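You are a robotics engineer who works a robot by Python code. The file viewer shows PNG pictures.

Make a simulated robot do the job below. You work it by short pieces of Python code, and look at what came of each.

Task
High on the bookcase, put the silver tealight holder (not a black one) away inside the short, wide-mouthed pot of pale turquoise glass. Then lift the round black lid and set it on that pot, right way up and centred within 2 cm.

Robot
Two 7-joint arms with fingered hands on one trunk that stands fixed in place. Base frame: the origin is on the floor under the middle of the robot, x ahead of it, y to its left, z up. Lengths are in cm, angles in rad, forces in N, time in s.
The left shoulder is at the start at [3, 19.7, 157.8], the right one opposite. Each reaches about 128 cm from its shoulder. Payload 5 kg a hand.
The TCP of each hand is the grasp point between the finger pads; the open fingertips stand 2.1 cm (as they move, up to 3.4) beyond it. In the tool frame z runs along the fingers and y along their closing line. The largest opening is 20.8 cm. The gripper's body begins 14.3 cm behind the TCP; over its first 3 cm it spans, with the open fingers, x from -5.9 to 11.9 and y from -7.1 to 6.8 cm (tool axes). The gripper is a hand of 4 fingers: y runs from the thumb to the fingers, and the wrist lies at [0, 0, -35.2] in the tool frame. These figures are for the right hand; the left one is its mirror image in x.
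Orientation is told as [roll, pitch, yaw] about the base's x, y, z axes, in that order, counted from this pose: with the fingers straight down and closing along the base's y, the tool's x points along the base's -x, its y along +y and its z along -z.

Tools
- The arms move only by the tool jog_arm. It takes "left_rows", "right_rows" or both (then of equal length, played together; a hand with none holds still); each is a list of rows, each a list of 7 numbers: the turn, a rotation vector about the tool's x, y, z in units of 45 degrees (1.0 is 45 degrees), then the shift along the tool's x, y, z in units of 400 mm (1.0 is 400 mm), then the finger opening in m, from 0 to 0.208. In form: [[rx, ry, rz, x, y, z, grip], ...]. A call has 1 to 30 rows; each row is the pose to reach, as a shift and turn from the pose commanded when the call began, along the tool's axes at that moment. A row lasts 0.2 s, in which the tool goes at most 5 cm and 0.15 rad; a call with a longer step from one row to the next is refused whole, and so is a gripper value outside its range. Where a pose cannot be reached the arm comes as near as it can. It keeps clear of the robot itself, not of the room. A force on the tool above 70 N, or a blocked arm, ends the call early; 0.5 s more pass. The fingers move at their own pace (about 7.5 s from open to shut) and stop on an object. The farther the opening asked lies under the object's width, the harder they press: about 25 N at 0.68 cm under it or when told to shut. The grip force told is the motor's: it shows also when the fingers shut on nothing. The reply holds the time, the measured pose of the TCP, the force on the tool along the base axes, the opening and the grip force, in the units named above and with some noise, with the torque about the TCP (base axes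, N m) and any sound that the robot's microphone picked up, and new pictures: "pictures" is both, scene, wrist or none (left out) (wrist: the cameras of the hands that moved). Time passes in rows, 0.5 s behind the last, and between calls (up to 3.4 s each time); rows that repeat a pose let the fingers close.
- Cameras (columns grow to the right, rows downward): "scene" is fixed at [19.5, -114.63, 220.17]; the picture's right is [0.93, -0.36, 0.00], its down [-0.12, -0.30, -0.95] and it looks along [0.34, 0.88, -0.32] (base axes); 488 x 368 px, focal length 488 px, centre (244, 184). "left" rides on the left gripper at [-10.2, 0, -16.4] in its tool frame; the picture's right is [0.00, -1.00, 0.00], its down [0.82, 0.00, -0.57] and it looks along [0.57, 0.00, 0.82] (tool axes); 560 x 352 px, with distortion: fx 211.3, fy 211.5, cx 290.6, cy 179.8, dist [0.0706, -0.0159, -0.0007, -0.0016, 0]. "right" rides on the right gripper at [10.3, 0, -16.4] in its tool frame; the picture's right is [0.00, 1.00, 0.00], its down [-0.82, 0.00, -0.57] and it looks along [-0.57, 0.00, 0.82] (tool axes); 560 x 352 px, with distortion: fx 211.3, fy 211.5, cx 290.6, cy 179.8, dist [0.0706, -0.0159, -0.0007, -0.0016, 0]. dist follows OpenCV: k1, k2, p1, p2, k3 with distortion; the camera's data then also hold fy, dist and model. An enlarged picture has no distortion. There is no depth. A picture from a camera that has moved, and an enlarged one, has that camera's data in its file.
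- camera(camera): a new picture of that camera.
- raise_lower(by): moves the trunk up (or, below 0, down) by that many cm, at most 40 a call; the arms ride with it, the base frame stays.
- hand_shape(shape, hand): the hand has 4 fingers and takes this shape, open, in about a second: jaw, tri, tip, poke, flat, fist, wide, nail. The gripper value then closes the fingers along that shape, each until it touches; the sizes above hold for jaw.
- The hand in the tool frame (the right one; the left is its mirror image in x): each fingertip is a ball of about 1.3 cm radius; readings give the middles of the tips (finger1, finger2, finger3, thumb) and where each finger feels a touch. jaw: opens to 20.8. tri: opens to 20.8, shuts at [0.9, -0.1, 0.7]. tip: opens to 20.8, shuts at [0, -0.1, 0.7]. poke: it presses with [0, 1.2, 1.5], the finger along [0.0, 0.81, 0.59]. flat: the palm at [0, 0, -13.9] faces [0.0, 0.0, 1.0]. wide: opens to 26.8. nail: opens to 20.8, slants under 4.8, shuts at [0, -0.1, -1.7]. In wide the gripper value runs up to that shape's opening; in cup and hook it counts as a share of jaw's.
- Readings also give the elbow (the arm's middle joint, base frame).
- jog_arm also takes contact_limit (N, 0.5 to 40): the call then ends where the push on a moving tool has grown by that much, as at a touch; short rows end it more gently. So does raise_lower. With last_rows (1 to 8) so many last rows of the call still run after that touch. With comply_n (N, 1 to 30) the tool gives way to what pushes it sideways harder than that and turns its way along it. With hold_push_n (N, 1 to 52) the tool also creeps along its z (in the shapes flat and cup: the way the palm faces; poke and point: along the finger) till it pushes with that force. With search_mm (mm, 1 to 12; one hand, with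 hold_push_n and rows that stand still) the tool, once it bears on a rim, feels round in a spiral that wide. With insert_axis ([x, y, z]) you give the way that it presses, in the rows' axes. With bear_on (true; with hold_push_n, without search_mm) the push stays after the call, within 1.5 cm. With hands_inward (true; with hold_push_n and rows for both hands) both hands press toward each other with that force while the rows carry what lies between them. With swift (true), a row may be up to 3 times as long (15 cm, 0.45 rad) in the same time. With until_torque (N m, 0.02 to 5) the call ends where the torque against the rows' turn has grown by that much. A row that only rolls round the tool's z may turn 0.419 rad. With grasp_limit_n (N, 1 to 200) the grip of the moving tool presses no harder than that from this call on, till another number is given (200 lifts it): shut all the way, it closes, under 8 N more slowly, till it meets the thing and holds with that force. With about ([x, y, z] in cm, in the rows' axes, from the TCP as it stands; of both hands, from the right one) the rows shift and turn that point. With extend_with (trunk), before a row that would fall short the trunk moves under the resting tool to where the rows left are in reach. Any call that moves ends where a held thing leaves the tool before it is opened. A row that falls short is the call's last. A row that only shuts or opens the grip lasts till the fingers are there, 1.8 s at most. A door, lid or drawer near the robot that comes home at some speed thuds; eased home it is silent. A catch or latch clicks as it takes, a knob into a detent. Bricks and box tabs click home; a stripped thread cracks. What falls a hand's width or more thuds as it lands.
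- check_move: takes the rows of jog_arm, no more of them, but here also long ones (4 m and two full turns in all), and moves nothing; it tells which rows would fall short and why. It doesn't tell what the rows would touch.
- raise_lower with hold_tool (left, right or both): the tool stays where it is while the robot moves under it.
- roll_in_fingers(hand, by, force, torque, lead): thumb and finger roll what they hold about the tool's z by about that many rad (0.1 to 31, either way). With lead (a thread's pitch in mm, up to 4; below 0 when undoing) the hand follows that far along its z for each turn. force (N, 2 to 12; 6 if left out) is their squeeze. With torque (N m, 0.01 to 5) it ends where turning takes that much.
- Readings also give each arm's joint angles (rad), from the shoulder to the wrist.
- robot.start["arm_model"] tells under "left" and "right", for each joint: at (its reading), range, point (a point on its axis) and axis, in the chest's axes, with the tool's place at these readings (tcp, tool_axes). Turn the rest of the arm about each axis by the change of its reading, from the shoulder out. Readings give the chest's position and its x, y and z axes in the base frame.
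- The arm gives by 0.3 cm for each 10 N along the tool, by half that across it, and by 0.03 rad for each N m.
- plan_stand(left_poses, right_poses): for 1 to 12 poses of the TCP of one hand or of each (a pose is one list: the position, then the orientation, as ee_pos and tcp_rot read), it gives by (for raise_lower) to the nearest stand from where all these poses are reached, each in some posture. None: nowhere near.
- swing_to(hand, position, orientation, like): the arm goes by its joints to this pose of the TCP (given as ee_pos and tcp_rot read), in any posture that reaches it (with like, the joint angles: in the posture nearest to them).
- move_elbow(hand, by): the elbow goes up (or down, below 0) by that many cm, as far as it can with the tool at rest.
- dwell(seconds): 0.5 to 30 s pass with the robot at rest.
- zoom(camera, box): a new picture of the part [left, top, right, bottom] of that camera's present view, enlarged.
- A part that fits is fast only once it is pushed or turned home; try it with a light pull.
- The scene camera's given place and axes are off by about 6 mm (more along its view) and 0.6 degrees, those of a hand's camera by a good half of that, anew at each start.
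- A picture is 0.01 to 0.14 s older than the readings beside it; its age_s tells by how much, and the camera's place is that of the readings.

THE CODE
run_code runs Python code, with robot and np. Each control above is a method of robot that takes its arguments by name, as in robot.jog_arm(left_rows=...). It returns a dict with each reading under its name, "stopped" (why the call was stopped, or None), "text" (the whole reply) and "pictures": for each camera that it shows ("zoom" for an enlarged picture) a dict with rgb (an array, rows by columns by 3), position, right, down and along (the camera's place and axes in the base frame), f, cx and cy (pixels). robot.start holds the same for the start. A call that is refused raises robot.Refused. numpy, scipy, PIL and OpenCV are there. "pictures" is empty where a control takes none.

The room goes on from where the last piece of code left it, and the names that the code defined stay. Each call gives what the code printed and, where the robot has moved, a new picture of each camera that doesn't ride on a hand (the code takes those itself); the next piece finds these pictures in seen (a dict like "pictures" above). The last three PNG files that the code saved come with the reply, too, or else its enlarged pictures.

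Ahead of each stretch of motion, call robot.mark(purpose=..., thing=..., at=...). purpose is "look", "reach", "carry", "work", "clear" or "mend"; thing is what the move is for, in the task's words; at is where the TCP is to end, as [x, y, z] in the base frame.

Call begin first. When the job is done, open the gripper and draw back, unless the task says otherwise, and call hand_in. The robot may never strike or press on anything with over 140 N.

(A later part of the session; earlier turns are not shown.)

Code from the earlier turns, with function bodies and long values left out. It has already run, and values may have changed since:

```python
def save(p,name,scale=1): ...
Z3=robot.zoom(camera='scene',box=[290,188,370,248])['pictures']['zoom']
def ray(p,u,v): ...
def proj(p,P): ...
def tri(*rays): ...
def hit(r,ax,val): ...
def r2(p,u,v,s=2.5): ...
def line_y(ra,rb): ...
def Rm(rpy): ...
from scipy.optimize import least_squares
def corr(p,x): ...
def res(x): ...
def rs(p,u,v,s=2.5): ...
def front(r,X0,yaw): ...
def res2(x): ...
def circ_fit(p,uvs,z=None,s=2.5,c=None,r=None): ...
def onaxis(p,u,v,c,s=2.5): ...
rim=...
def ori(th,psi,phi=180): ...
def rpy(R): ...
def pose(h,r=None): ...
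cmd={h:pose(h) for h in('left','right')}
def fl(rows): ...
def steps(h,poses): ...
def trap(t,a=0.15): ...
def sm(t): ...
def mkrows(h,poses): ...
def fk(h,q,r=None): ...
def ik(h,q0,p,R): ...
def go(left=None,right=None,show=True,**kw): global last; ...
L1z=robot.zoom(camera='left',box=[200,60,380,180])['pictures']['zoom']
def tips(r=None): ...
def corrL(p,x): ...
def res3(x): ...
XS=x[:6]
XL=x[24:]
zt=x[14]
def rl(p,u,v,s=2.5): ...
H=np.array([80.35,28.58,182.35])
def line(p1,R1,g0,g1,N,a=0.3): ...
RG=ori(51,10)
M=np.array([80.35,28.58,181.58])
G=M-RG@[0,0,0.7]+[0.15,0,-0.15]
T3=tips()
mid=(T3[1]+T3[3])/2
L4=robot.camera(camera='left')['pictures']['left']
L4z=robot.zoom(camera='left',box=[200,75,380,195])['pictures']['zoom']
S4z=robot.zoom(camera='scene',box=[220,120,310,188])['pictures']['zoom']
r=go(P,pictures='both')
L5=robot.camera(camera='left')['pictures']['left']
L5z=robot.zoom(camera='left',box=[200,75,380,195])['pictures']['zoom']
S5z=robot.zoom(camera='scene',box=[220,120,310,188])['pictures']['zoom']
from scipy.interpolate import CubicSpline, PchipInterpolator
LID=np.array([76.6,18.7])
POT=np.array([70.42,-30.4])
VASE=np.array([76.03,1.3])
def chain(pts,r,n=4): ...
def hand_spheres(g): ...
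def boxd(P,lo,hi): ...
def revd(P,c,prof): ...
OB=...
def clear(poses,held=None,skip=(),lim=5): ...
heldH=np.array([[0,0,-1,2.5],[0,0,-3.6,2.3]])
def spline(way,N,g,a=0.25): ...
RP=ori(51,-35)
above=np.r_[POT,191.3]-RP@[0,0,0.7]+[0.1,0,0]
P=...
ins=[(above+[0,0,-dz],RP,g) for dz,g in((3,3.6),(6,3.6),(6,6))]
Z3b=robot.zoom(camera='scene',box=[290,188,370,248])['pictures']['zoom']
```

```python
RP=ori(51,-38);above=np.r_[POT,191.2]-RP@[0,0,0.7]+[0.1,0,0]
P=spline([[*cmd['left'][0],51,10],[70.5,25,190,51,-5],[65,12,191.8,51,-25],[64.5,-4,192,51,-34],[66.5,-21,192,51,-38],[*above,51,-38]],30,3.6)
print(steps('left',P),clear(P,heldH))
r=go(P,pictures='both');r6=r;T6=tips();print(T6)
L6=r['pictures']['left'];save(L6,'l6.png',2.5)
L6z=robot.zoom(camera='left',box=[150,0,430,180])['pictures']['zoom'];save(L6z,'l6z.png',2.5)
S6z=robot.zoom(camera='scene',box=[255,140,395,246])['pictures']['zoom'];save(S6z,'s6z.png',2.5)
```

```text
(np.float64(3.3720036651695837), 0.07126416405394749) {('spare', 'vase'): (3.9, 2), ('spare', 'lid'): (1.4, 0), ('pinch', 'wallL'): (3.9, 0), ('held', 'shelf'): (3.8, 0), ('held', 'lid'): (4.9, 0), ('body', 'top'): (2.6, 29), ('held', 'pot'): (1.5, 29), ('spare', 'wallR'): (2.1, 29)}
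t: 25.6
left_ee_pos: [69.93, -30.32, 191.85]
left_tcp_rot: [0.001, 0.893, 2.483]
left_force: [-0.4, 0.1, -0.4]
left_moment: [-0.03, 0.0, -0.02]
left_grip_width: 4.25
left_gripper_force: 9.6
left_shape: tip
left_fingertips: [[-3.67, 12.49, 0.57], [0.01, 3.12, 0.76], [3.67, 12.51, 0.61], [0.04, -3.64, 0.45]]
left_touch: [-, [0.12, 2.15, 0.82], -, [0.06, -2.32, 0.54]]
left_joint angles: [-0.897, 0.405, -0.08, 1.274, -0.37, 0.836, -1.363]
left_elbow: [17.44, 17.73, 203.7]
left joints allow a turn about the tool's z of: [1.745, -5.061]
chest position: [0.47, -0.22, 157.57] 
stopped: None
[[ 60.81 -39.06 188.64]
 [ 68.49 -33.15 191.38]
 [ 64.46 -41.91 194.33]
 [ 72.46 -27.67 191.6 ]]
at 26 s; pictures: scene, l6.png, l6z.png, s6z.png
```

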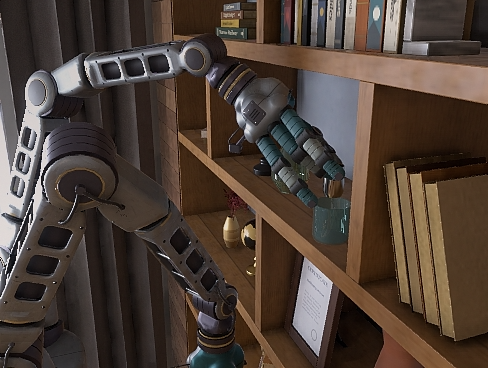

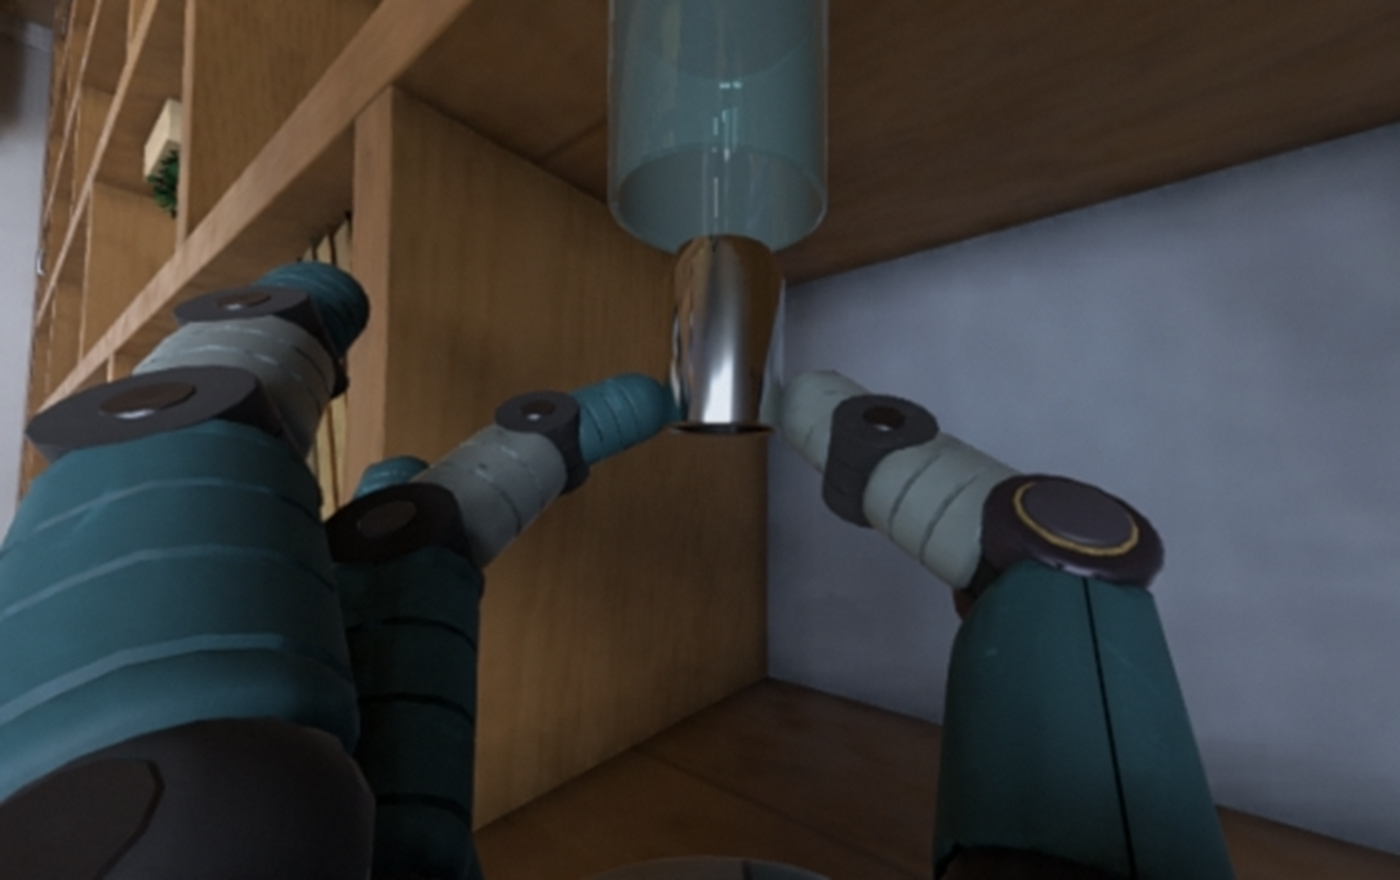

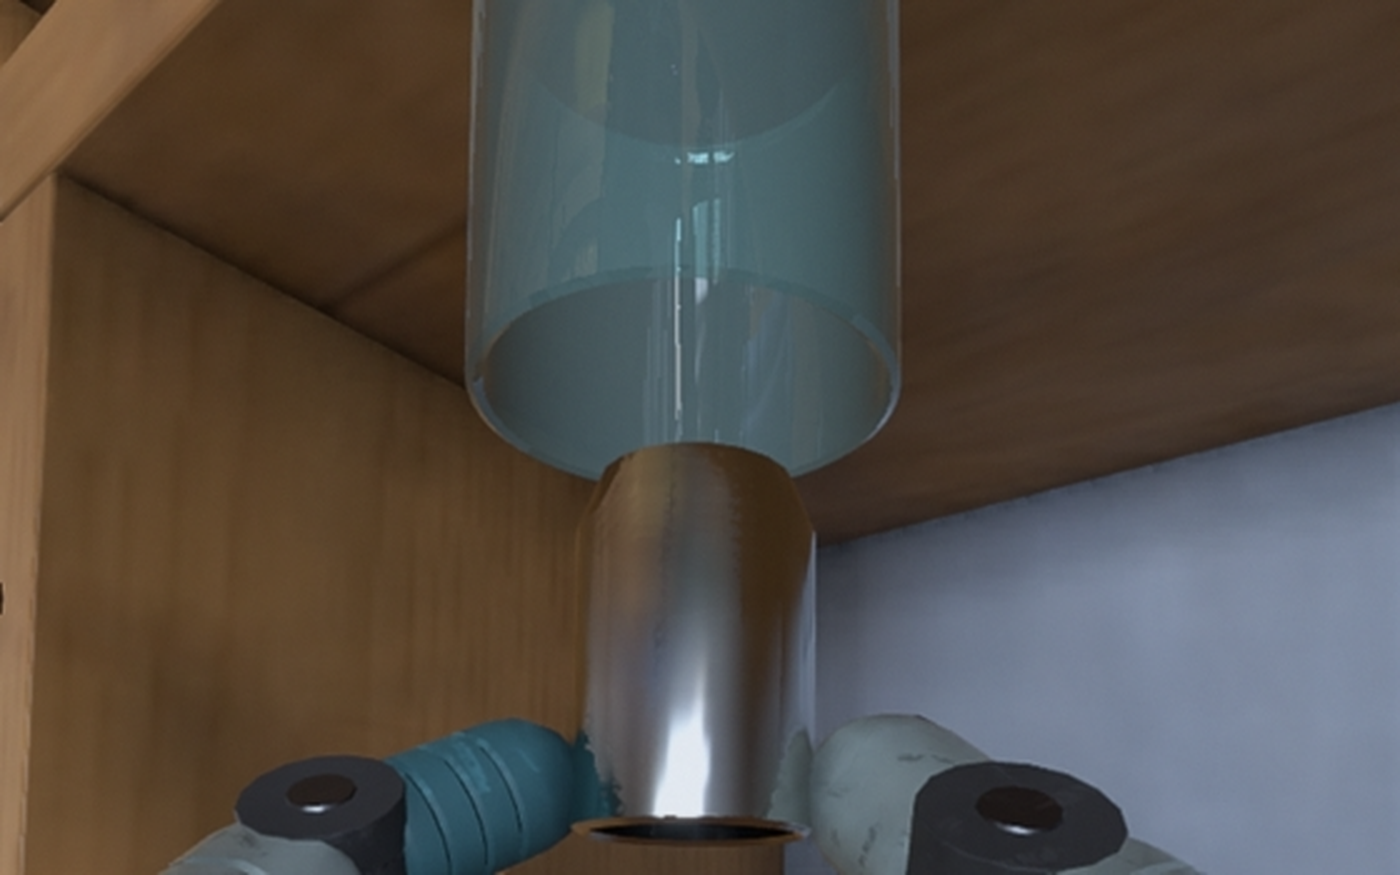

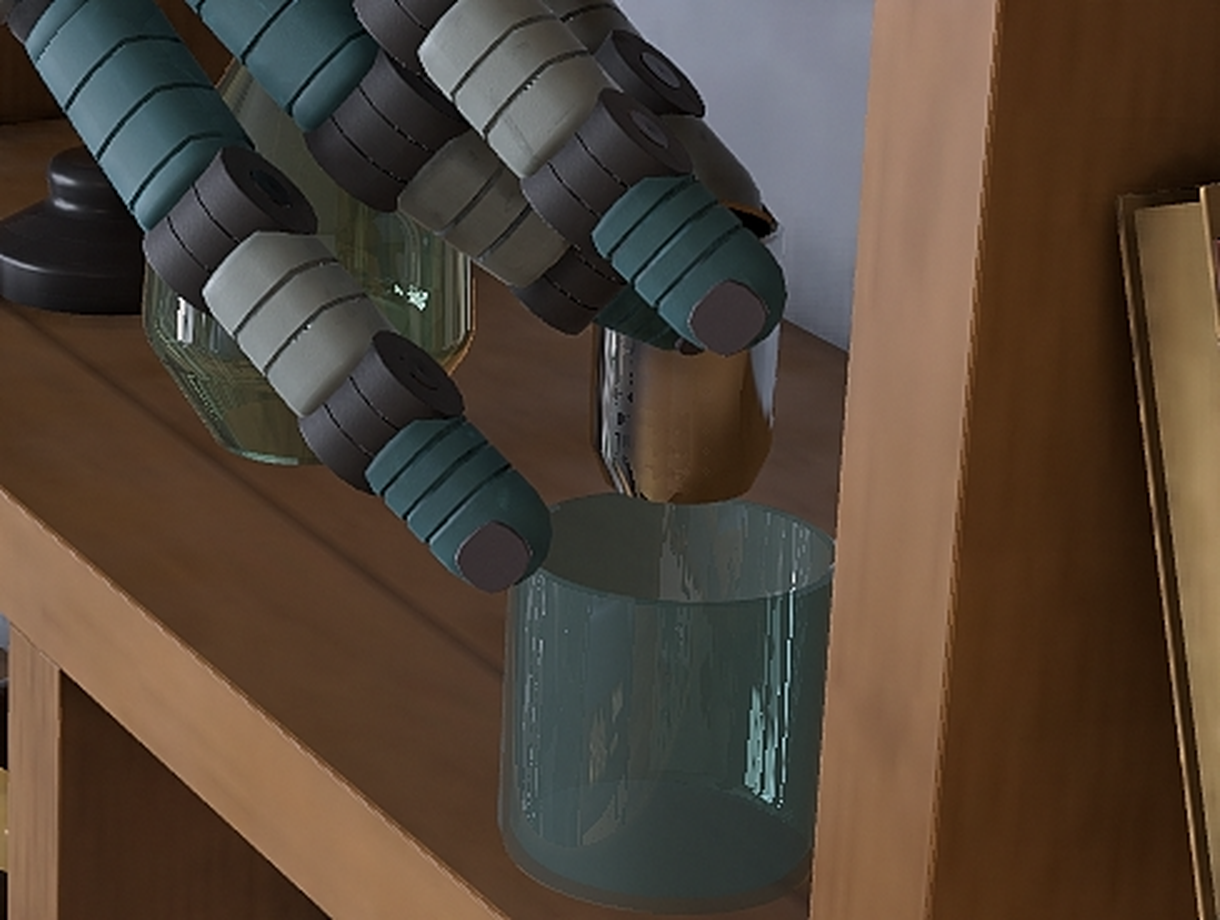

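```python
rimL=[(467,385),(480,335),(530,293),(600,270),(685,262),(770,272),(850,305),(890,345),(900,390),(880,432),(830,465),(590,478),(520,450),(480,415)]
def fitrim(rays,x0):
    def f(x):
        P=np.array([hit(r,2,x[2]) for r in rays]);return np.hypot(P[:,0]-x[0],P[:,1]-x[1])-x[3]
    q=least_squares(f,x0);return q.x,q.fun
print(fitrim([rl(L6z,*uv) for uv in rimL]+[rs(Z3,*uv) for uv in rim],[70.4,-30.4,183.8,3.9]))
print('tips scene',proj(corr(S6z,XS),T6)*2.5)
print('holder bottom centre',tri(rl(L6z,697,480),rs(S6z,681,478)))
print('holder top centre',tri(rl(L6z,692,831),rs(S6z,692,222)))
print('divider foot',hit(rl(L6,392,86),2,zt))
print('pot floor far edge',hit(rl(L6z,690,148),2,zt+0.4))
```

```text
(array([ 70.32, -30.61, 183.96,   3.98]), array([ 0.01, -0.01,  0.02,  0.02,  0.04,  0.05,  0.03,  0.  ,  0.02,
        0.1 ,  0.12,  0.06,  0.06,  0.03, -0.05, -0.15, -0.07,  0.03,
        0.04, -0.08, -0.07, -0.11, -0.12,  0.01,  0.06,  0.01, -0.04]))
tips scene [[500.86 528.76]
 [679.65 291.29]
 [735.55 292.59]
 [706.3  203.73]]
holder bottom centre (array([ 70.49, -30.39, 185.58]), [0.06, 0.06])
holder top centre (array([ 70.4 , -30.41, 192.1 ]), [0.01, 0.01])
divider foot [ 65.03 -45.67 175.84]
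pot floor far edge [ 73.16 -32.76 176.24]
at 26 s; pictures: none, as the robot has not moved
```

```python
POT=np.array([70.32,-30.61]);ZR=183.96
low=cmd['left'][0]+[-0.1,-0.2,-5.95]
robot.mark(purpose='carry',thing='silver tealight holder',at=[float(v) for v in low])
r=go(line(low,RP,3.6,3.6,12,0.2),contact_limit=3,pictures='both');print(tips())
L7z=robot.zoom(camera='left',box=[170,45,410,200])['pictures']['zoom'];save(L7z,'l7z.png',2.5)
S7z=robot.zoom(camera='scene',box=[270,160,390,250])['pictures']['zoom'];save(S7z,'s7z.png',2.5)
```

```text
t: 29.1
left_ee_pos: [69.97, -30.34, 186.13]
left_tcp_rot: [-0.003, 0.893, 2.482]
left_force: [1.0, -1.3, 0.9]
left_moment: [0.01, -0.08, -0.01]
left_grip_width: 4.25
left_gripper_force: 10.0
left_shape: tip
left_fingertips: [[-3.67, 12.49, 0.57], [0.01, 3.12, 0.76], [3.67, 12.51, 0.61], [0.04, -3.64, 0.45]]
left_touch: [-, [0.12, 2.11, 0.8], -, [-0.01, -2.49, 0.75]]
left_joint angles: [-0.894, 0.382, -0.094, 1.429, -0.408, 0.705, -1.312]
left_elbow: [16.79, 18.49, 203.74]
left joints allow a turn about the tool's z of: [1.92, -4.887]
chest position: [0.46, -0.21, 157.57]
stopped in row 12 (left hand): the force on the tool changed by as much as was asked; the commanded pose now lies on the row's line, as far along as the tool got 
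stopped: stopped in row 12 (left hand): the force on the tool changed by as much as was asked; the commanded pose now lies on the row's line, as far along as the tool got
[[ 60.87 -39.09 182.89]
 [ 68.54 -33.17 185.66]
 [ 64.52 -41.94 188.58]
 [ 72.49 -27.69 185.89]]
at 29 s; pictures: scene, l7z.png, s7z.png
```

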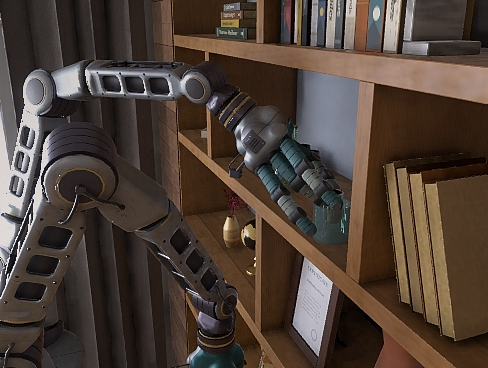

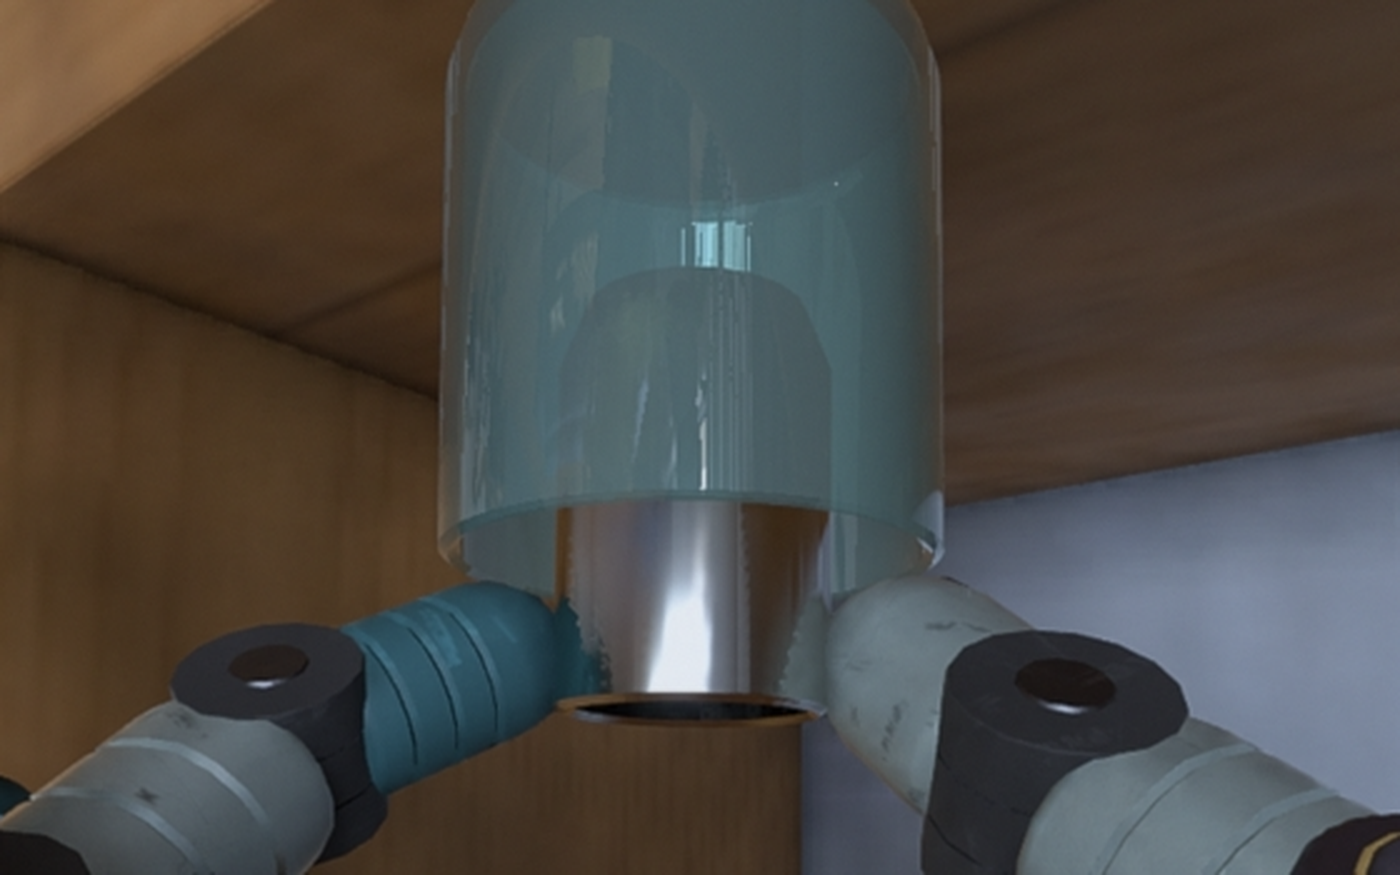

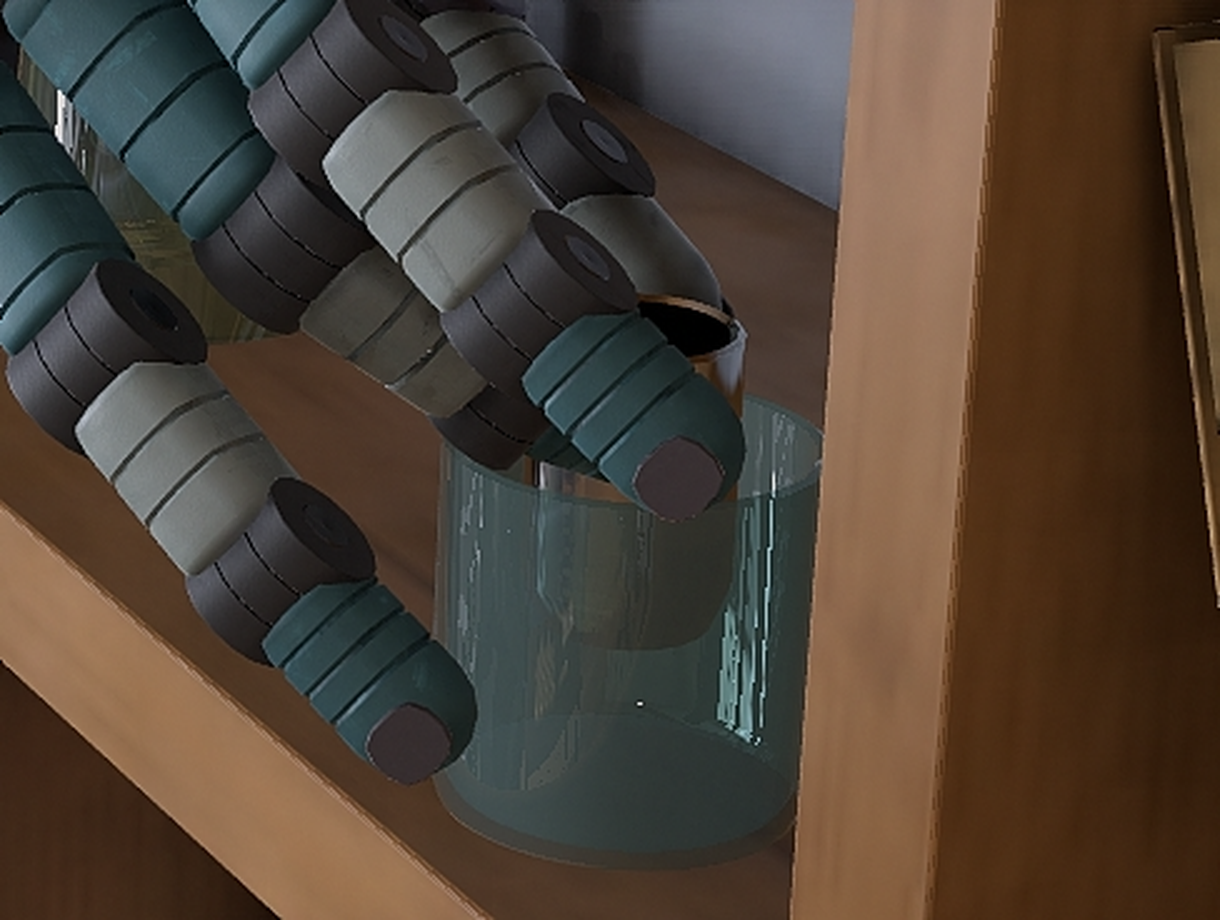

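```python
p0,Rc=cmd['left']
robot.mark(purpose='clear',thing='silver tealight holder',at=[float(v) for v in p0+[0,0,0.4]])
r=go([(p0+[0,0,0.08],Rc,4.3),(p0+[0,0,0.12],Rc,4.7),(p0+[0,0,0.2],Rc,5.2),(p0+[0,0,0.3],Rc,5.7),(p0+[0,0,0.4],Rc,6.2)],pictures='both')
L8z=robot.zoom(camera='left',box=[170,20,410,175])['pictures']['zoom'];save(L8z,'l8z.png',2.5)
S8z=robot.zoom(camera='scene',box=[270,160,390,250])['pictures']['zoom'];save(S8z,'s8z.png',2.5)
S8y=robot.zoom(camera='scene',box=[220,120,310,188])['pictures']['zoom'];save(S8y,'s8y.png',2.5)
```

```text
t: 31.2
left_ee_pos: [70.02, -30.21, 186.43]
left_tcp_rot: [0.002, 0.895, 2.483]
left_force: [0.9, 0.0, 0.1]
left_moment: [0.01, 0.0, 0.01]
left_grip_width: 6.32
left_gripper_force: 0.2
left_shape: tip
left_fingertips: [[-3.76, 16.09, -1.82], [0.04, 4.28, 0.8], [3.71, 15.9, -1.52], [0.03, -4.6, 0.48]]
left_joint angles: [-0.892, 0.382, -0.091, 1.422, -0.403, 0.714, -1.318]
left_elbow: [16.79, 18.49, 203.74]
left joints allow a turn about the tool's z of: [1.92, -4.887]
chest position: [0.47, -0.2, 157.57] 
stopped: None
at 31 s; pictures: scene, l8z.png, s8z.png, s8y.png
```

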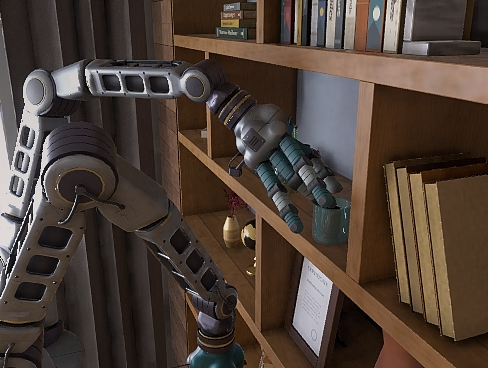

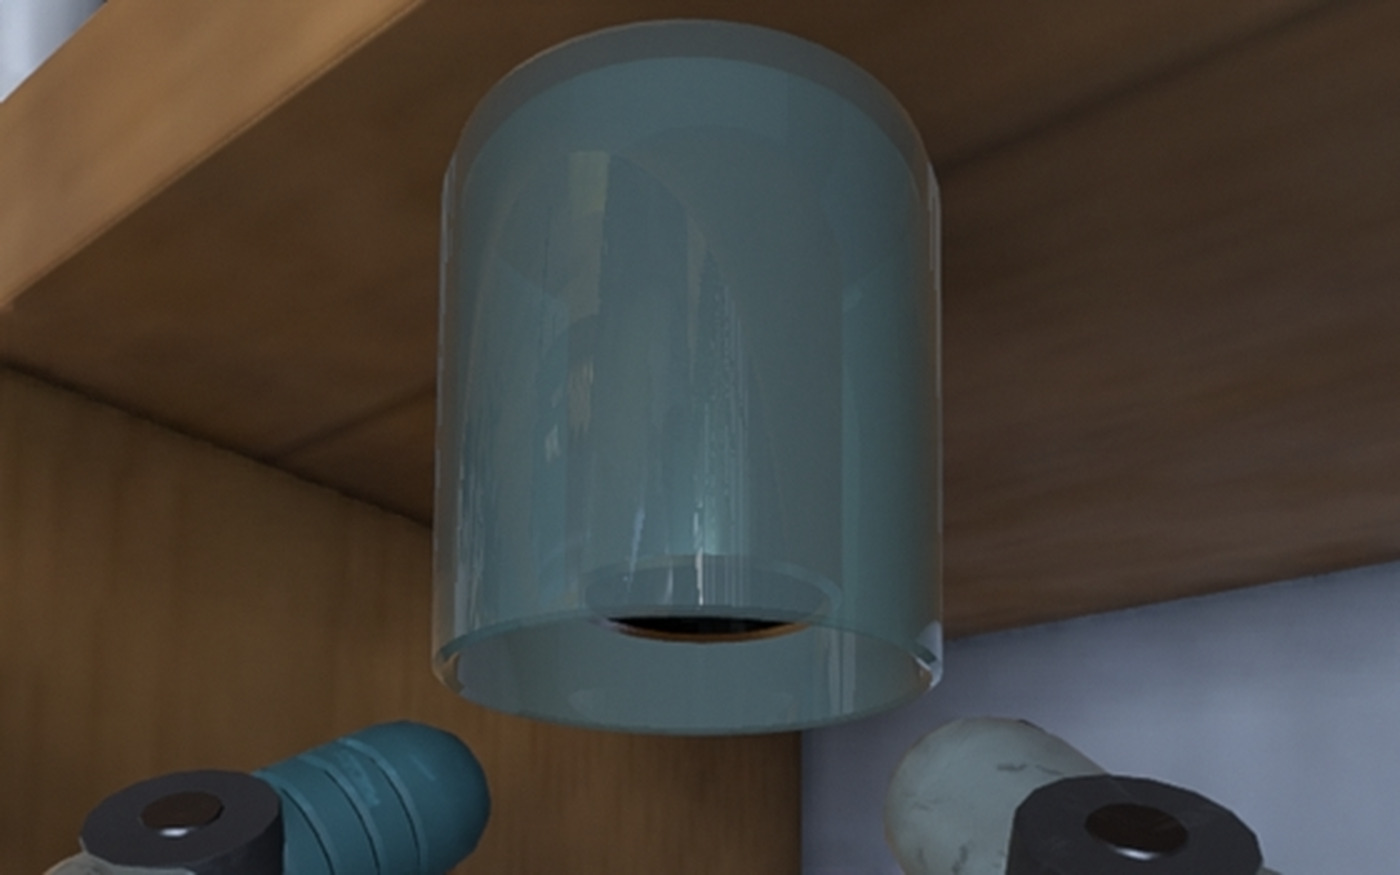

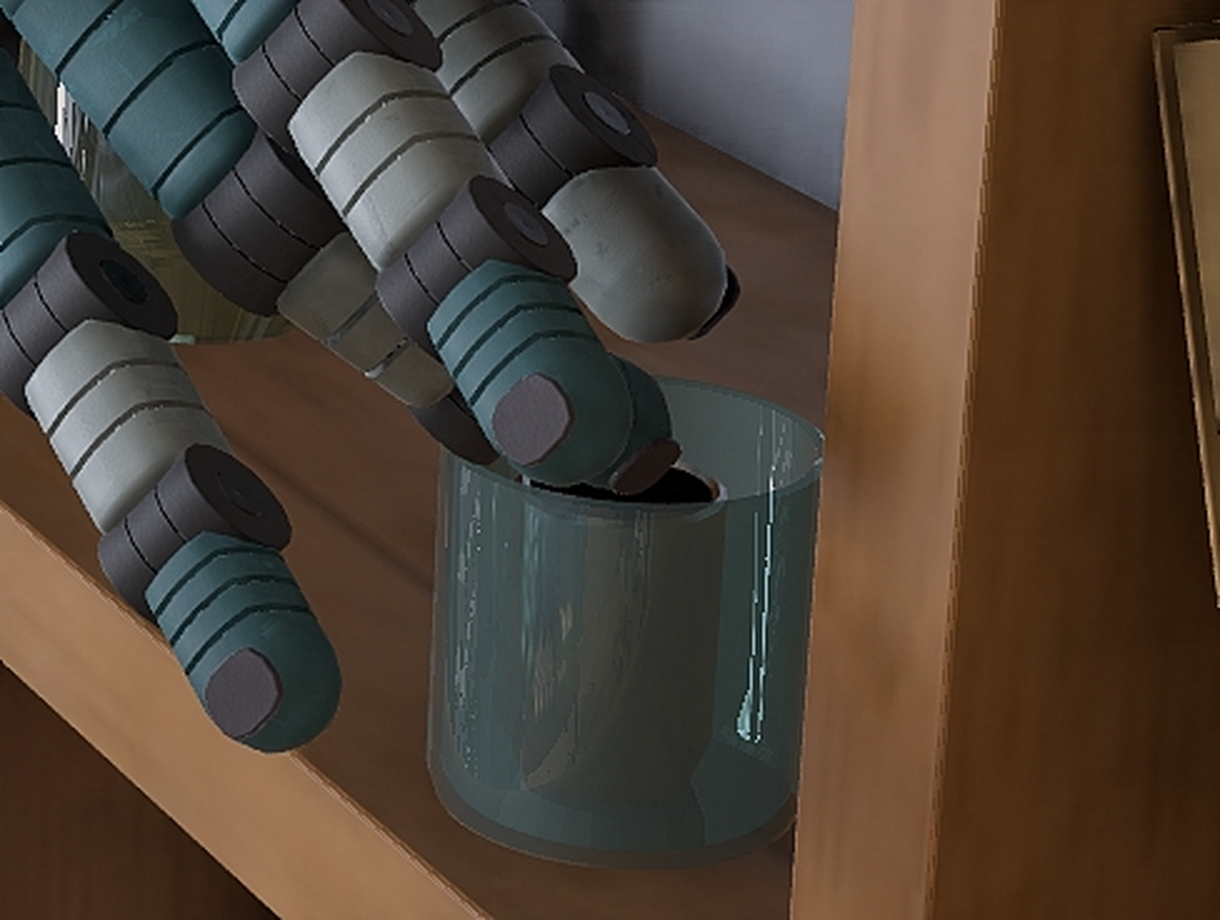

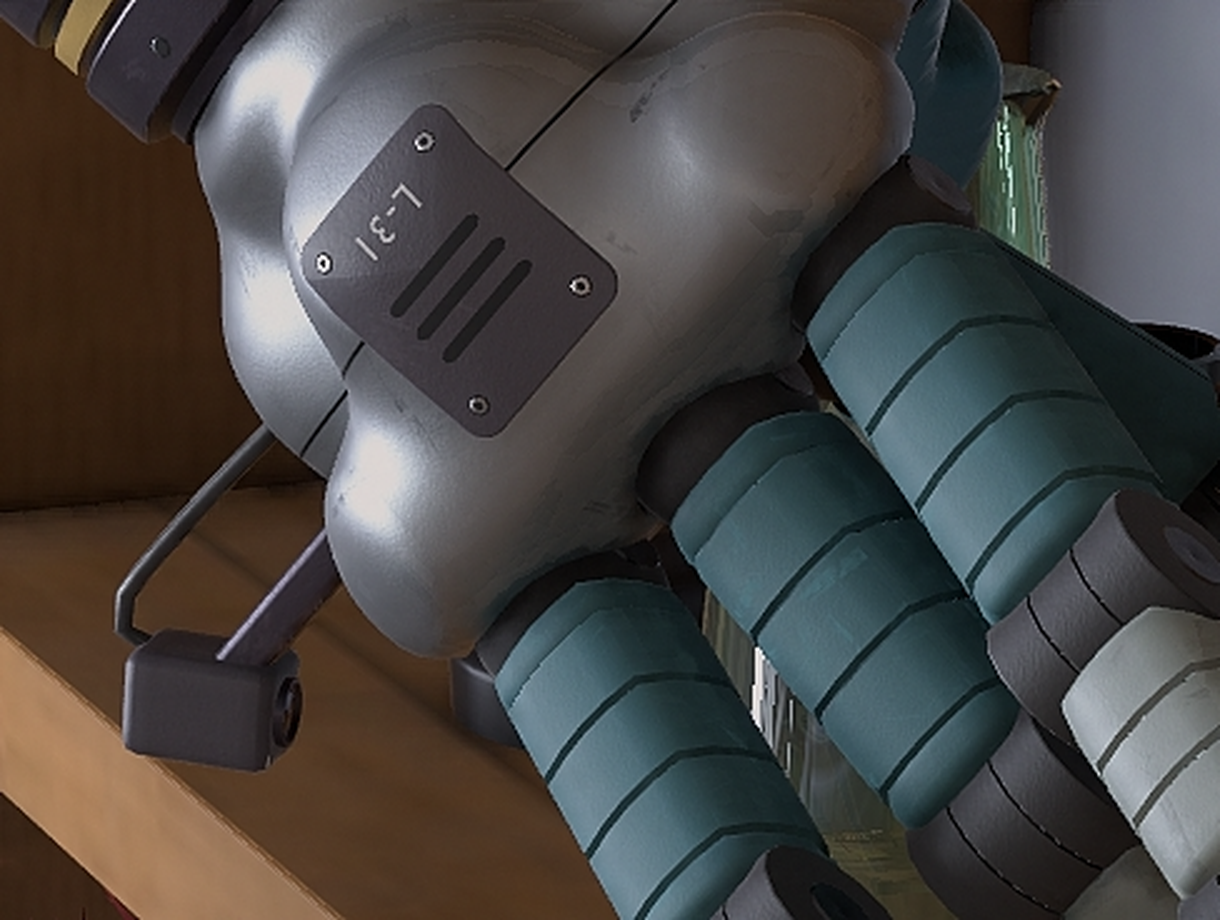

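```python
LID=np.array([76.65,18.75])
_hs=hand_spheres
def hand_spheres(g):
    S=_hs(g);b=S['body'];b[8:-1,3]=4.0;return S
for th,psi,phi in((46,-42,175),(46,-42,185),(46,-45,185),(46,-45,175),(48,-46,186),(48,-46,174),(45,-44,184),(47,-48,185)):
    R=ori(th,psi,phi);p=np.r_[LID,179.85]-R@[0,-0.1,0.65]
    t=[p+R@v for v in([0,3.15,0.76],[0,-3.64,0.45])]
    print(th,psi,phi,np.round([t[0][2],t[1][2]],2),{k:v[0] for k,v in clear([(p,R,6.2)]).items()})
for uv in((322,355),(560,365),(190,250),(685,275),(318,405),(567,415),(250,315),(196,150)):
    o,d=rl(L1z,*uv);c=np.array([70.49,19.78]);t=((c-o[:2])@d[:2])/(d[:2]@d[:2]);Pp=o+t*d;print(uv,round(np.linalg.norm(Pp[:2]-c),2),round(Pp[2]-zt,2))
```

```text
46 -42 175 [179.98 179.77] {('spare', 'shelf'): 0.8, ('spare', 'vase'): 1.6, ('pinch', 'shelf'): 2.3, ('pinch', 'lid'): 0.4, ('body', 'wallL'): 3.9}
46 -42 185 [179.57 180.21] {('spare', 'shelf'): -0.8, ('spare', 'vase'): 3.0, ('pinch', 'shelf'): 2.3, ('pinch', 'lid'): 0.3, ('body', 'wallL'): 3.9}
46 -45 185 [179.57 180.21] {('spare', 'shelf'): -0.8, ('spare', 'vase'): 3.6, ('pinch', 'shelf'): 2.3, ('pinch', 'lid'): 0.3, ('body', 'top'): 4.4, ('body', 'wallL'): 2.6, ('cam', 'wallL'): 4.0}
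46 -45 175 [179.98 179.77] {('spare', 'shelf'): 0.8, ('spare', 'vase'): 2.2, ('pinch', 'shelf'): 2.3, ('pinch', 'lid'): 0.4, ('body', 'top'): 4.4, ('body', 'wallL'): 2.6}
48 -46 186 [179.52 180.26] {('spare', 'shelf'): -1.0, ('spare', 'vase'): 4.1, ('pinch', 'shelf'): 2.3, ('pinch', 'lid'): 0.3, ('body', 'wallL'): 2.6, ('cam', 'wallL'): 3.5}
48 -46 174 [180.03 179.71] {('spare', 'shelf'): 0.9, ('spare', 'vase'): 2.4, ('pinch', 'shelf'): 2.3, ('pinch', 'lid'): 0.3, ('body', 'wallL'): 2.5}
45 -44 184 [179.61 180.17] {('spare', 'shelf'): -0.5, ('spare', 'vase'): 3.2, ('pinch', 'shelf'): 2.4, ('pinch', 'lid'): 0.4, ('body', 'top'): 4.1, ('body', 'wallL'): 2.9, ('cam', 'wallL'): 4.6}
47 -48 185 [179.57 180.21] {('spare', 'shelf'): -0.8, ('spare', 'vase'): 4.4, ('pinch', 'shelf'): 2.3, ('pinch', 'lid'): 0.3, ('body', 'top'): 4.3, ('body', 'wallL'): 1.5, ('cam', 'wallL'): 3.1}
(322, 355) 2.19 3.08
(560, 365) 2.08 3.07
(190, 250) 4.4 1.52
(685, 275) 4.36 1.49
(318, 405) 2.27 3.97
(567, 415) 2.21 3.97
(250, 315) 3.42 2.5
(196, 150) 4.27 -0.17
at 31 s; pictures: none, as the robot has not moved
```

```python
def spline(way,N,a=0.25):
    W=np.array(way,float);d=np.r_[0,np.cumsum(np.linalg.norm(np.diff(W[:,:3],axis=0),axis=1)+0.25*np.abs(np.diff(W[:,4]))+0.25*np.abs(np.diff(W[:,3])))];d/=d[-1]
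    f=PchipInterpolator(d,W);out=[]
    for i in range(1,N+1):
        w=f(trap(i/N,a));out.append((w[:3],ori(*w[3:6]),w[6]))
    return out
RL=ori(46,-45,175);GL=np.r_[LID,179.93]-RL@[0,-0.1,0.65];pre=GL+[-1.2,0.6,2.6];print(GL)
P=spline([[*cmd['left'][0],51,-38,180,6.2],[66,-22,188.5,50,-39,179,6.6],[64,-4,188.5,48,-41,177,7],[66.5,13,187,46.5,-44,175.5,7],[*pre,46,-45,175,7]],26)
cl=clear(P);print(steps('left',P),cl)
ck=robot.check_move(left_rows=mkrows('left',P+[(GL,RL,7)]))['text'];print(ck)
if ck.startswith('every') and all(v[0]>2 or k[1] in('pot','lid') for k,v in cl.items()):
    robot.mark(purpose='reach',thing='round black lid',at=[float(v) for v in GL])
    r=go(P,pictures='both');T9=tips();print(T9)
    L9=r['pictures']['left'];save(L9,'l9.png',2.5)
    L9z=robot.zoom(camera='left',box=[190,60,390,190])['pictures']['zoom'];save(L9z,'l9z.png',2.5)
    S9z=robot.zoom(camera='scene',box=[220,120,310,188])['pictures']['zoom'];save(S9z,'s9z.png',2.5)
```

```text
[ 76.25  19.01 180.39]
(np.float64(3.0700212063527665), 0.00883992675268352) {('spare', 'wallR'): (2.0, 0), ('pinch', 'pot'): (1.0, 0), ('pinch', 'vase'): (3.8, 13), ('pinch', 'lid'): (1.4, 23), ('spare', 'shelf'): (3.5, 25), ('body', 'wallL'): (3.2, 25), ('spare', 'vase'): (4.1, 25), ('body', 'top'): (3.9, 25), ('pinch', 'shelf'): (5.0, 25)}
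every row is in reach
left fingertips at the last pose, as now bent (base frame): [[62.7, 9.5, 180.0], [73.9, 15.3, 180.1], [67.0, 6.3, 185.1], [79.7, 22.2, 179.8]]
at 31 s; pictures: scene
```

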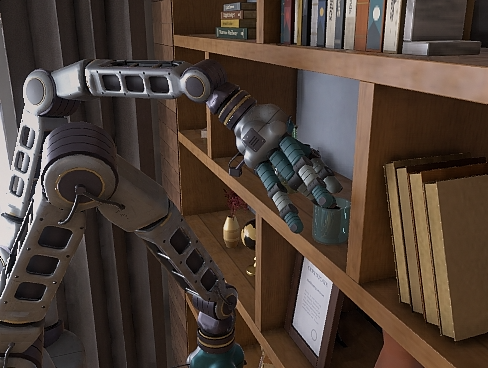

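```python
P=spline([[*cmd['left'][0],51,-38,180,6.2],[66.5,-23,188.8,50,-39,179,6.6],[64,-4,188.8,48,-41,177,7],[66.5,13,187.3,46.5,-44,175.5,7],[*pre,46,-45,175,7]],26)
print(clear(P))
robot.mark(purpose='reach',thing='round black lid',at=[float(v) for v in GL])
r=go(P,pictures='both');T9=tips();print(T9,cmd['left'][0])
L9=r['pictures']['left'];save(L9,'l9.png',2.5)
L9z=robot.zoom(camera='left',box=[190,60,390,190])['pictures']['zoom'];save(L9z,'l9z.png',2.5)
S9z=robot.zoom(camera='scene',box=[220,120,310,188])['pictures']['zoom'];save(S9z,'s9z.png',2.5)
print(proj(corrL(L9z,XL),[[*LID,180.45],T9[1],T9[3]])*2.5)
```

```text
{('spare', 'wallR'): (2.0, 0), ('pinch', 'pot'): (1.0, 0), ('pinch', 'vase'): (3.9, 12), ('pinch', 'lid'): (1.5, 23), ('spare', 'shelf'): (3.5, 25), ('body', 'wallL'): (3.2, 25), ('spare', 'vase'): (4.1, 25), ('body', 'top'): (3.9, 25), ('pinch', 'shelf'): (5.0, 25)}
t: 37.6
left_ee_pos: [75.17, 19.59, 182.98]
left_tcp_rot: [0.097, 0.797, 2.48]
left_force: [0.1, 0.2, 0.5]
left_moment: [-0.02, -0.02, -0.04]
left_grip_width: 7.07
left_gripper_force: 0.0
left_shape: tip
left_fingertips: [[-3.72, 16.08, -1.71], [-0.05, 4.81, 0.77], [3.77, 16.18, -1.58], [0.07, -4.91, 0.5]]
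left_joint angles: [-0.347, 0.127, -0.391, 1.407, 0.347, 1.098, -2.477]
left_elbow: [13.02, 33.96, 202.52]
left joints allow a turn about the tool's z of: [0.524, -5.934]
chest position: [0.46, 0.1, 157.66] 
stopped: None
[[ 61.55  10.12 182.6 ]
 [ 72.32  15.64 182.73]
 [ 65.68   6.77 187.87]
 [ 78.73  22.95 182.35]] [ 75.05  19.61 182.99]
[[ 721.91  577.22]
 [ 328.5   684.47]
 [1048.42  706.61]]
at 38 s; pictures: scene, l9.png, l9z.png, s9z.png
```

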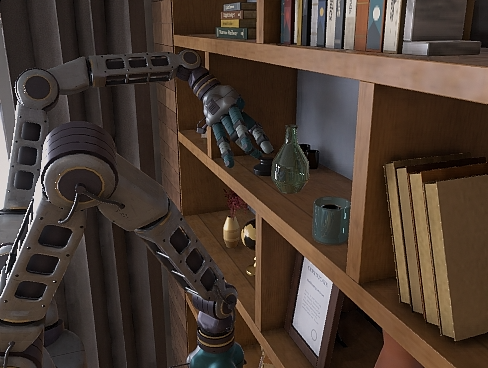

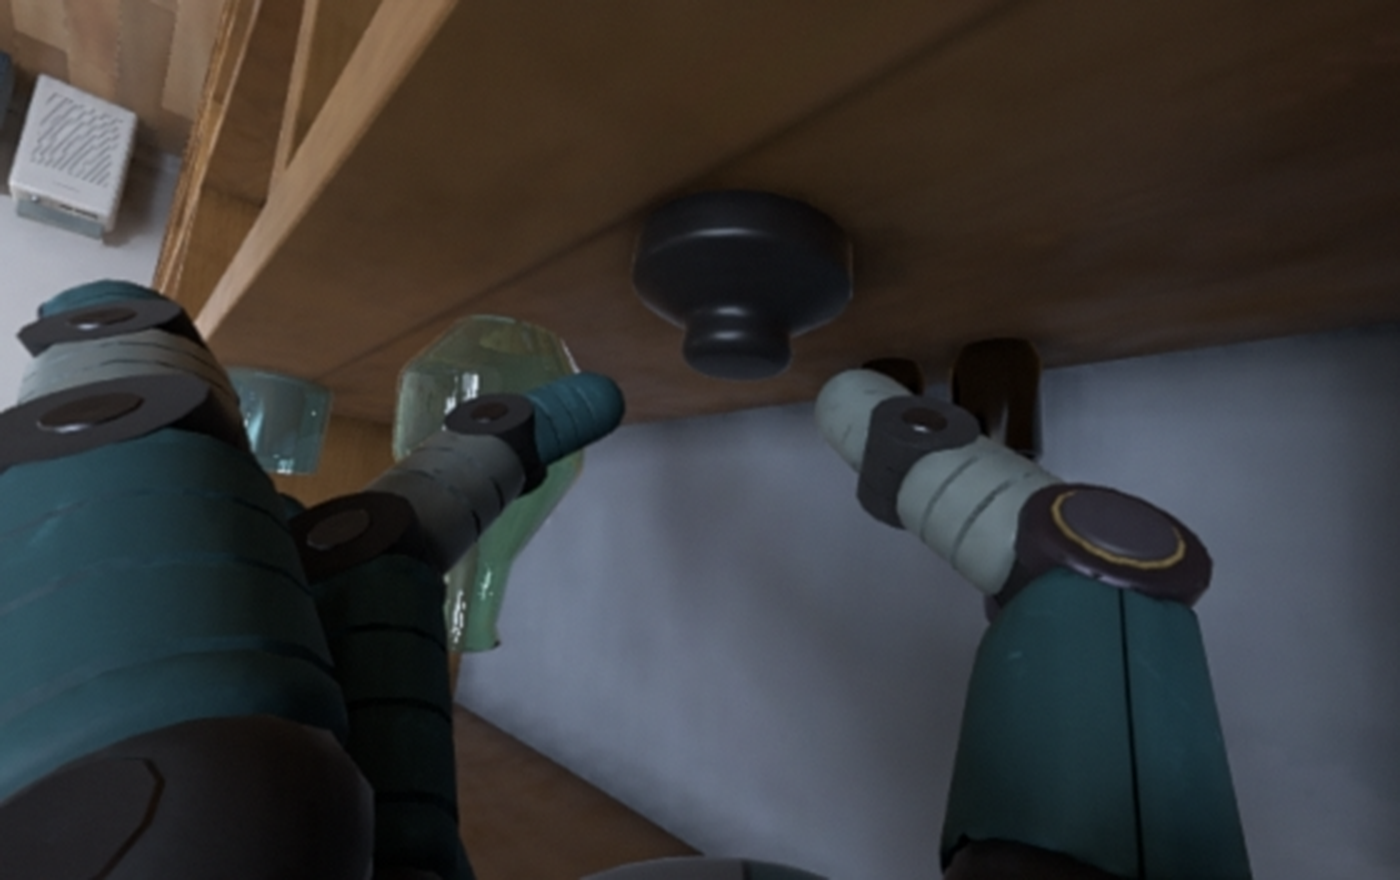

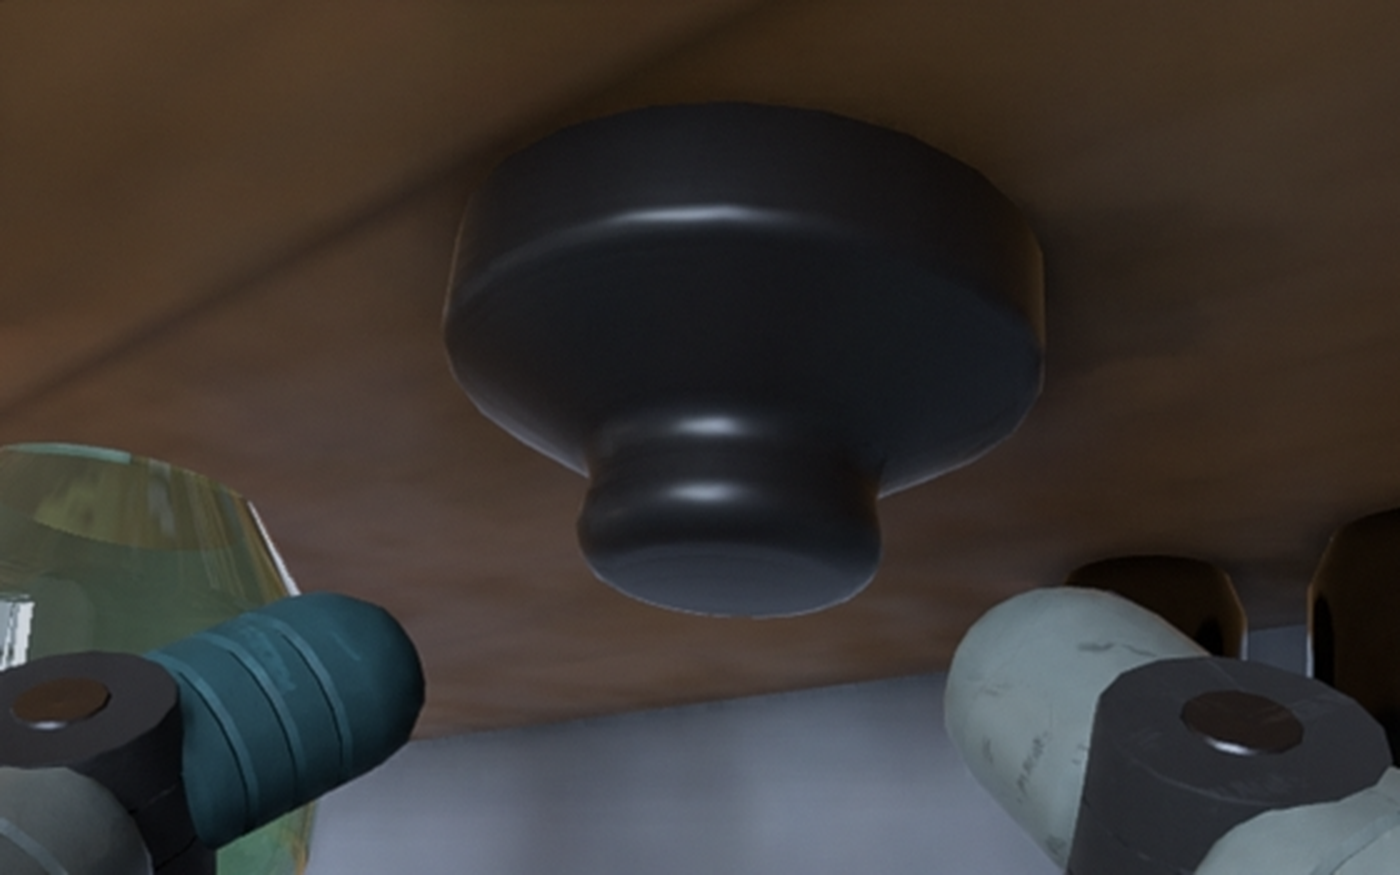

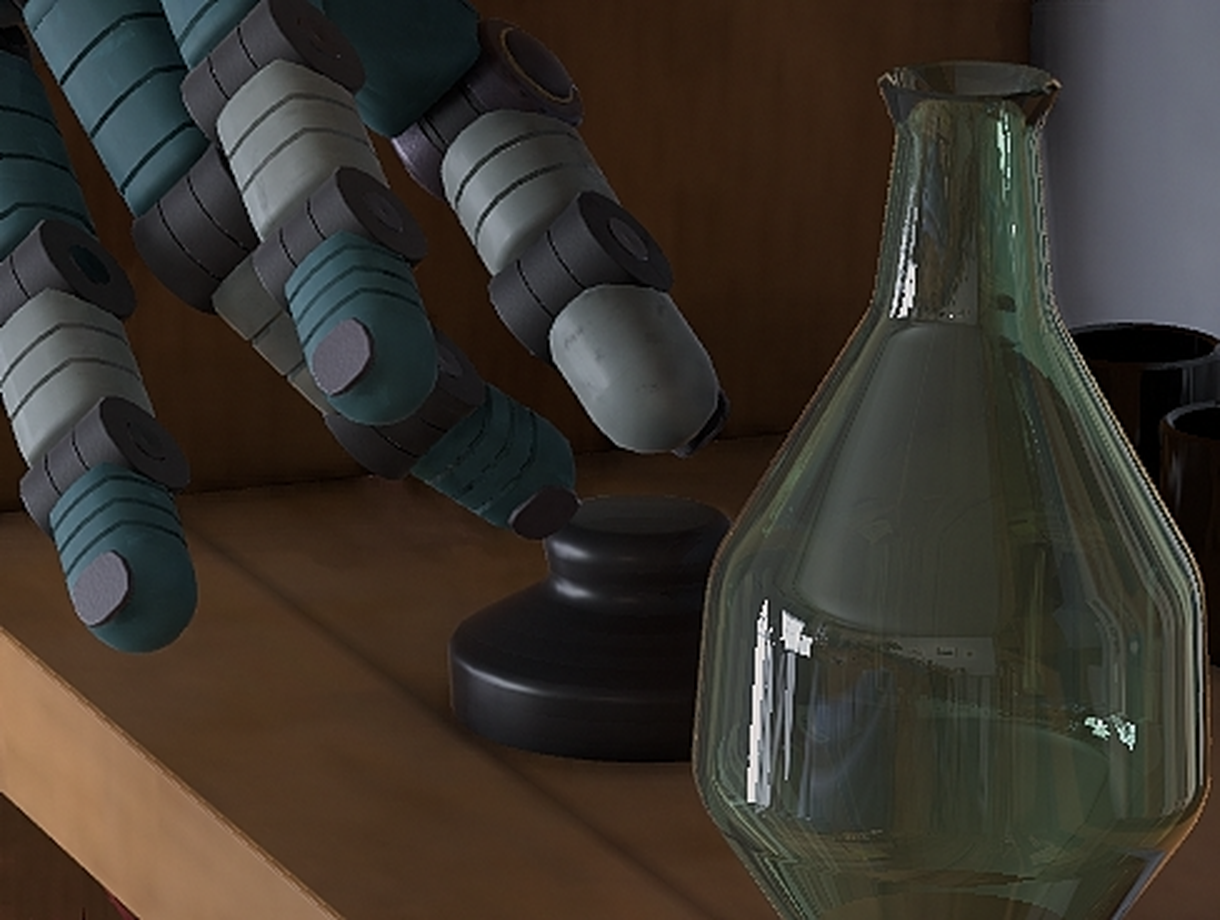

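```python
K,_=tri(rl(L9z,727,579),rs(S9z,640,516),rl(L5,400,200));print(K,_)
LID=K[:2].copy()
GL=np.r_[LID,179.93]-RL@[0,-0.1,0.65]-[0.1,0,0]
r=go(line(GL,RL,7,5.8,7));T10=tips();mid=(T10[1]+T10[3])/2;print(T10,mid-K)
if 'left_touch' not in r and np.linalg.norm((mid-K)[:2])<0.35 and 179.7<mid[2]<180.12:
    r=go([(GL,RL,3.6)]*2,grasp_limit_n=10,pictures='both');print(tips())
L10=robot.camera(camera='left')['pictures']['left'];save(L10,'l10.png',2.5)
L10z=robot.zoom(camera='left',box=[190,60,390,190])['pictures']['zoom'];save(L10z,'l10z.png',2.5)
S10z=robot.zoom(camera='scene',box=[220,120,310,188])['pictures']['zoom'];save(S10z,'s10z.png',2.5)
```

```text
[ 76.69  18.71 180.43] [0.08, 0.03, 0.09]
t: 39.5
left_ee_pos: [76.27, 19.04, 180.55]
left_tcp_rot: [0.097, 0.797, 2.48]
left_force: [0.4, 0.1, -0.1]
left_moment: [0.01, -0.01, -0.04]
left_grip_width: 5.99
left_gripper_force: 0.0
left_shape: tip
left_fingertips: [[-3.72, 16.08, -1.71], [0.05, 4.18, 0.81], [3.69, 15.98, -1.62], [0.05, -4.45, 0.54]]
left_joint angles: [-0.393, 0.148, -0.457, 1.447, 0.387, 1.051, -2.522]
left_elbow: [13.7, 33.31, 202.4]
left joints allow a turn about the tool's z of: [0.524, -5.934]
chest position: [0.37, -0.05, 157.69] 
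stopped: None
[[ 62.65   9.57 180.17]
 [ 73.92  15.5  180.31]
 [ 66.85   6.42 185.4 ]
 [ 79.53  22.05 179.91]] [ 0.04  0.06 -0.33]
t: 41.4
left_ee_pos: [76.29, 19.04, 180.53]
left_tcp_rot: [0.097, 0.797, 2.48]
left_force: [0.4, -0.1, -0.1]
left_mean force: [0.03, -0.23, -0.02]
left_moment: [0.01, -0.01, 0.01]
left_grip_width: 3.9
left_gripper_force: 9.9
left_shape: tip
left_fingertips: [[-3.67, 13.71, -0.09], [-0.04, 3.07, 0.75], [3.68, 13.98, -0.11], [0.01, -3.37, 0.45]]
left_touch: [-, [-0.09, 2.11, 0.77], -, [-0.22, -2.18, 0.77]]
left_joint angles: [-0.393, 0.148, -0.457, 1.447, 0.386, 1.049, -2.522]
left_elbow: [13.7, 33.31, 202.4]
left joints allow a turn about the tool's z of: [0.524, -5.934]
chest position: [0.38, -0.05, 157.69] 
stopped: None
[[ 65.09  10.48 178.9 ]
 [ 74.6   16.39 180.19]
 [ 68.95   7.13 184.18]
 [ 78.77  21.31 180.  ]]
at 41 s; pictures: scene, l10.png, l10z.png, s10z.png
```

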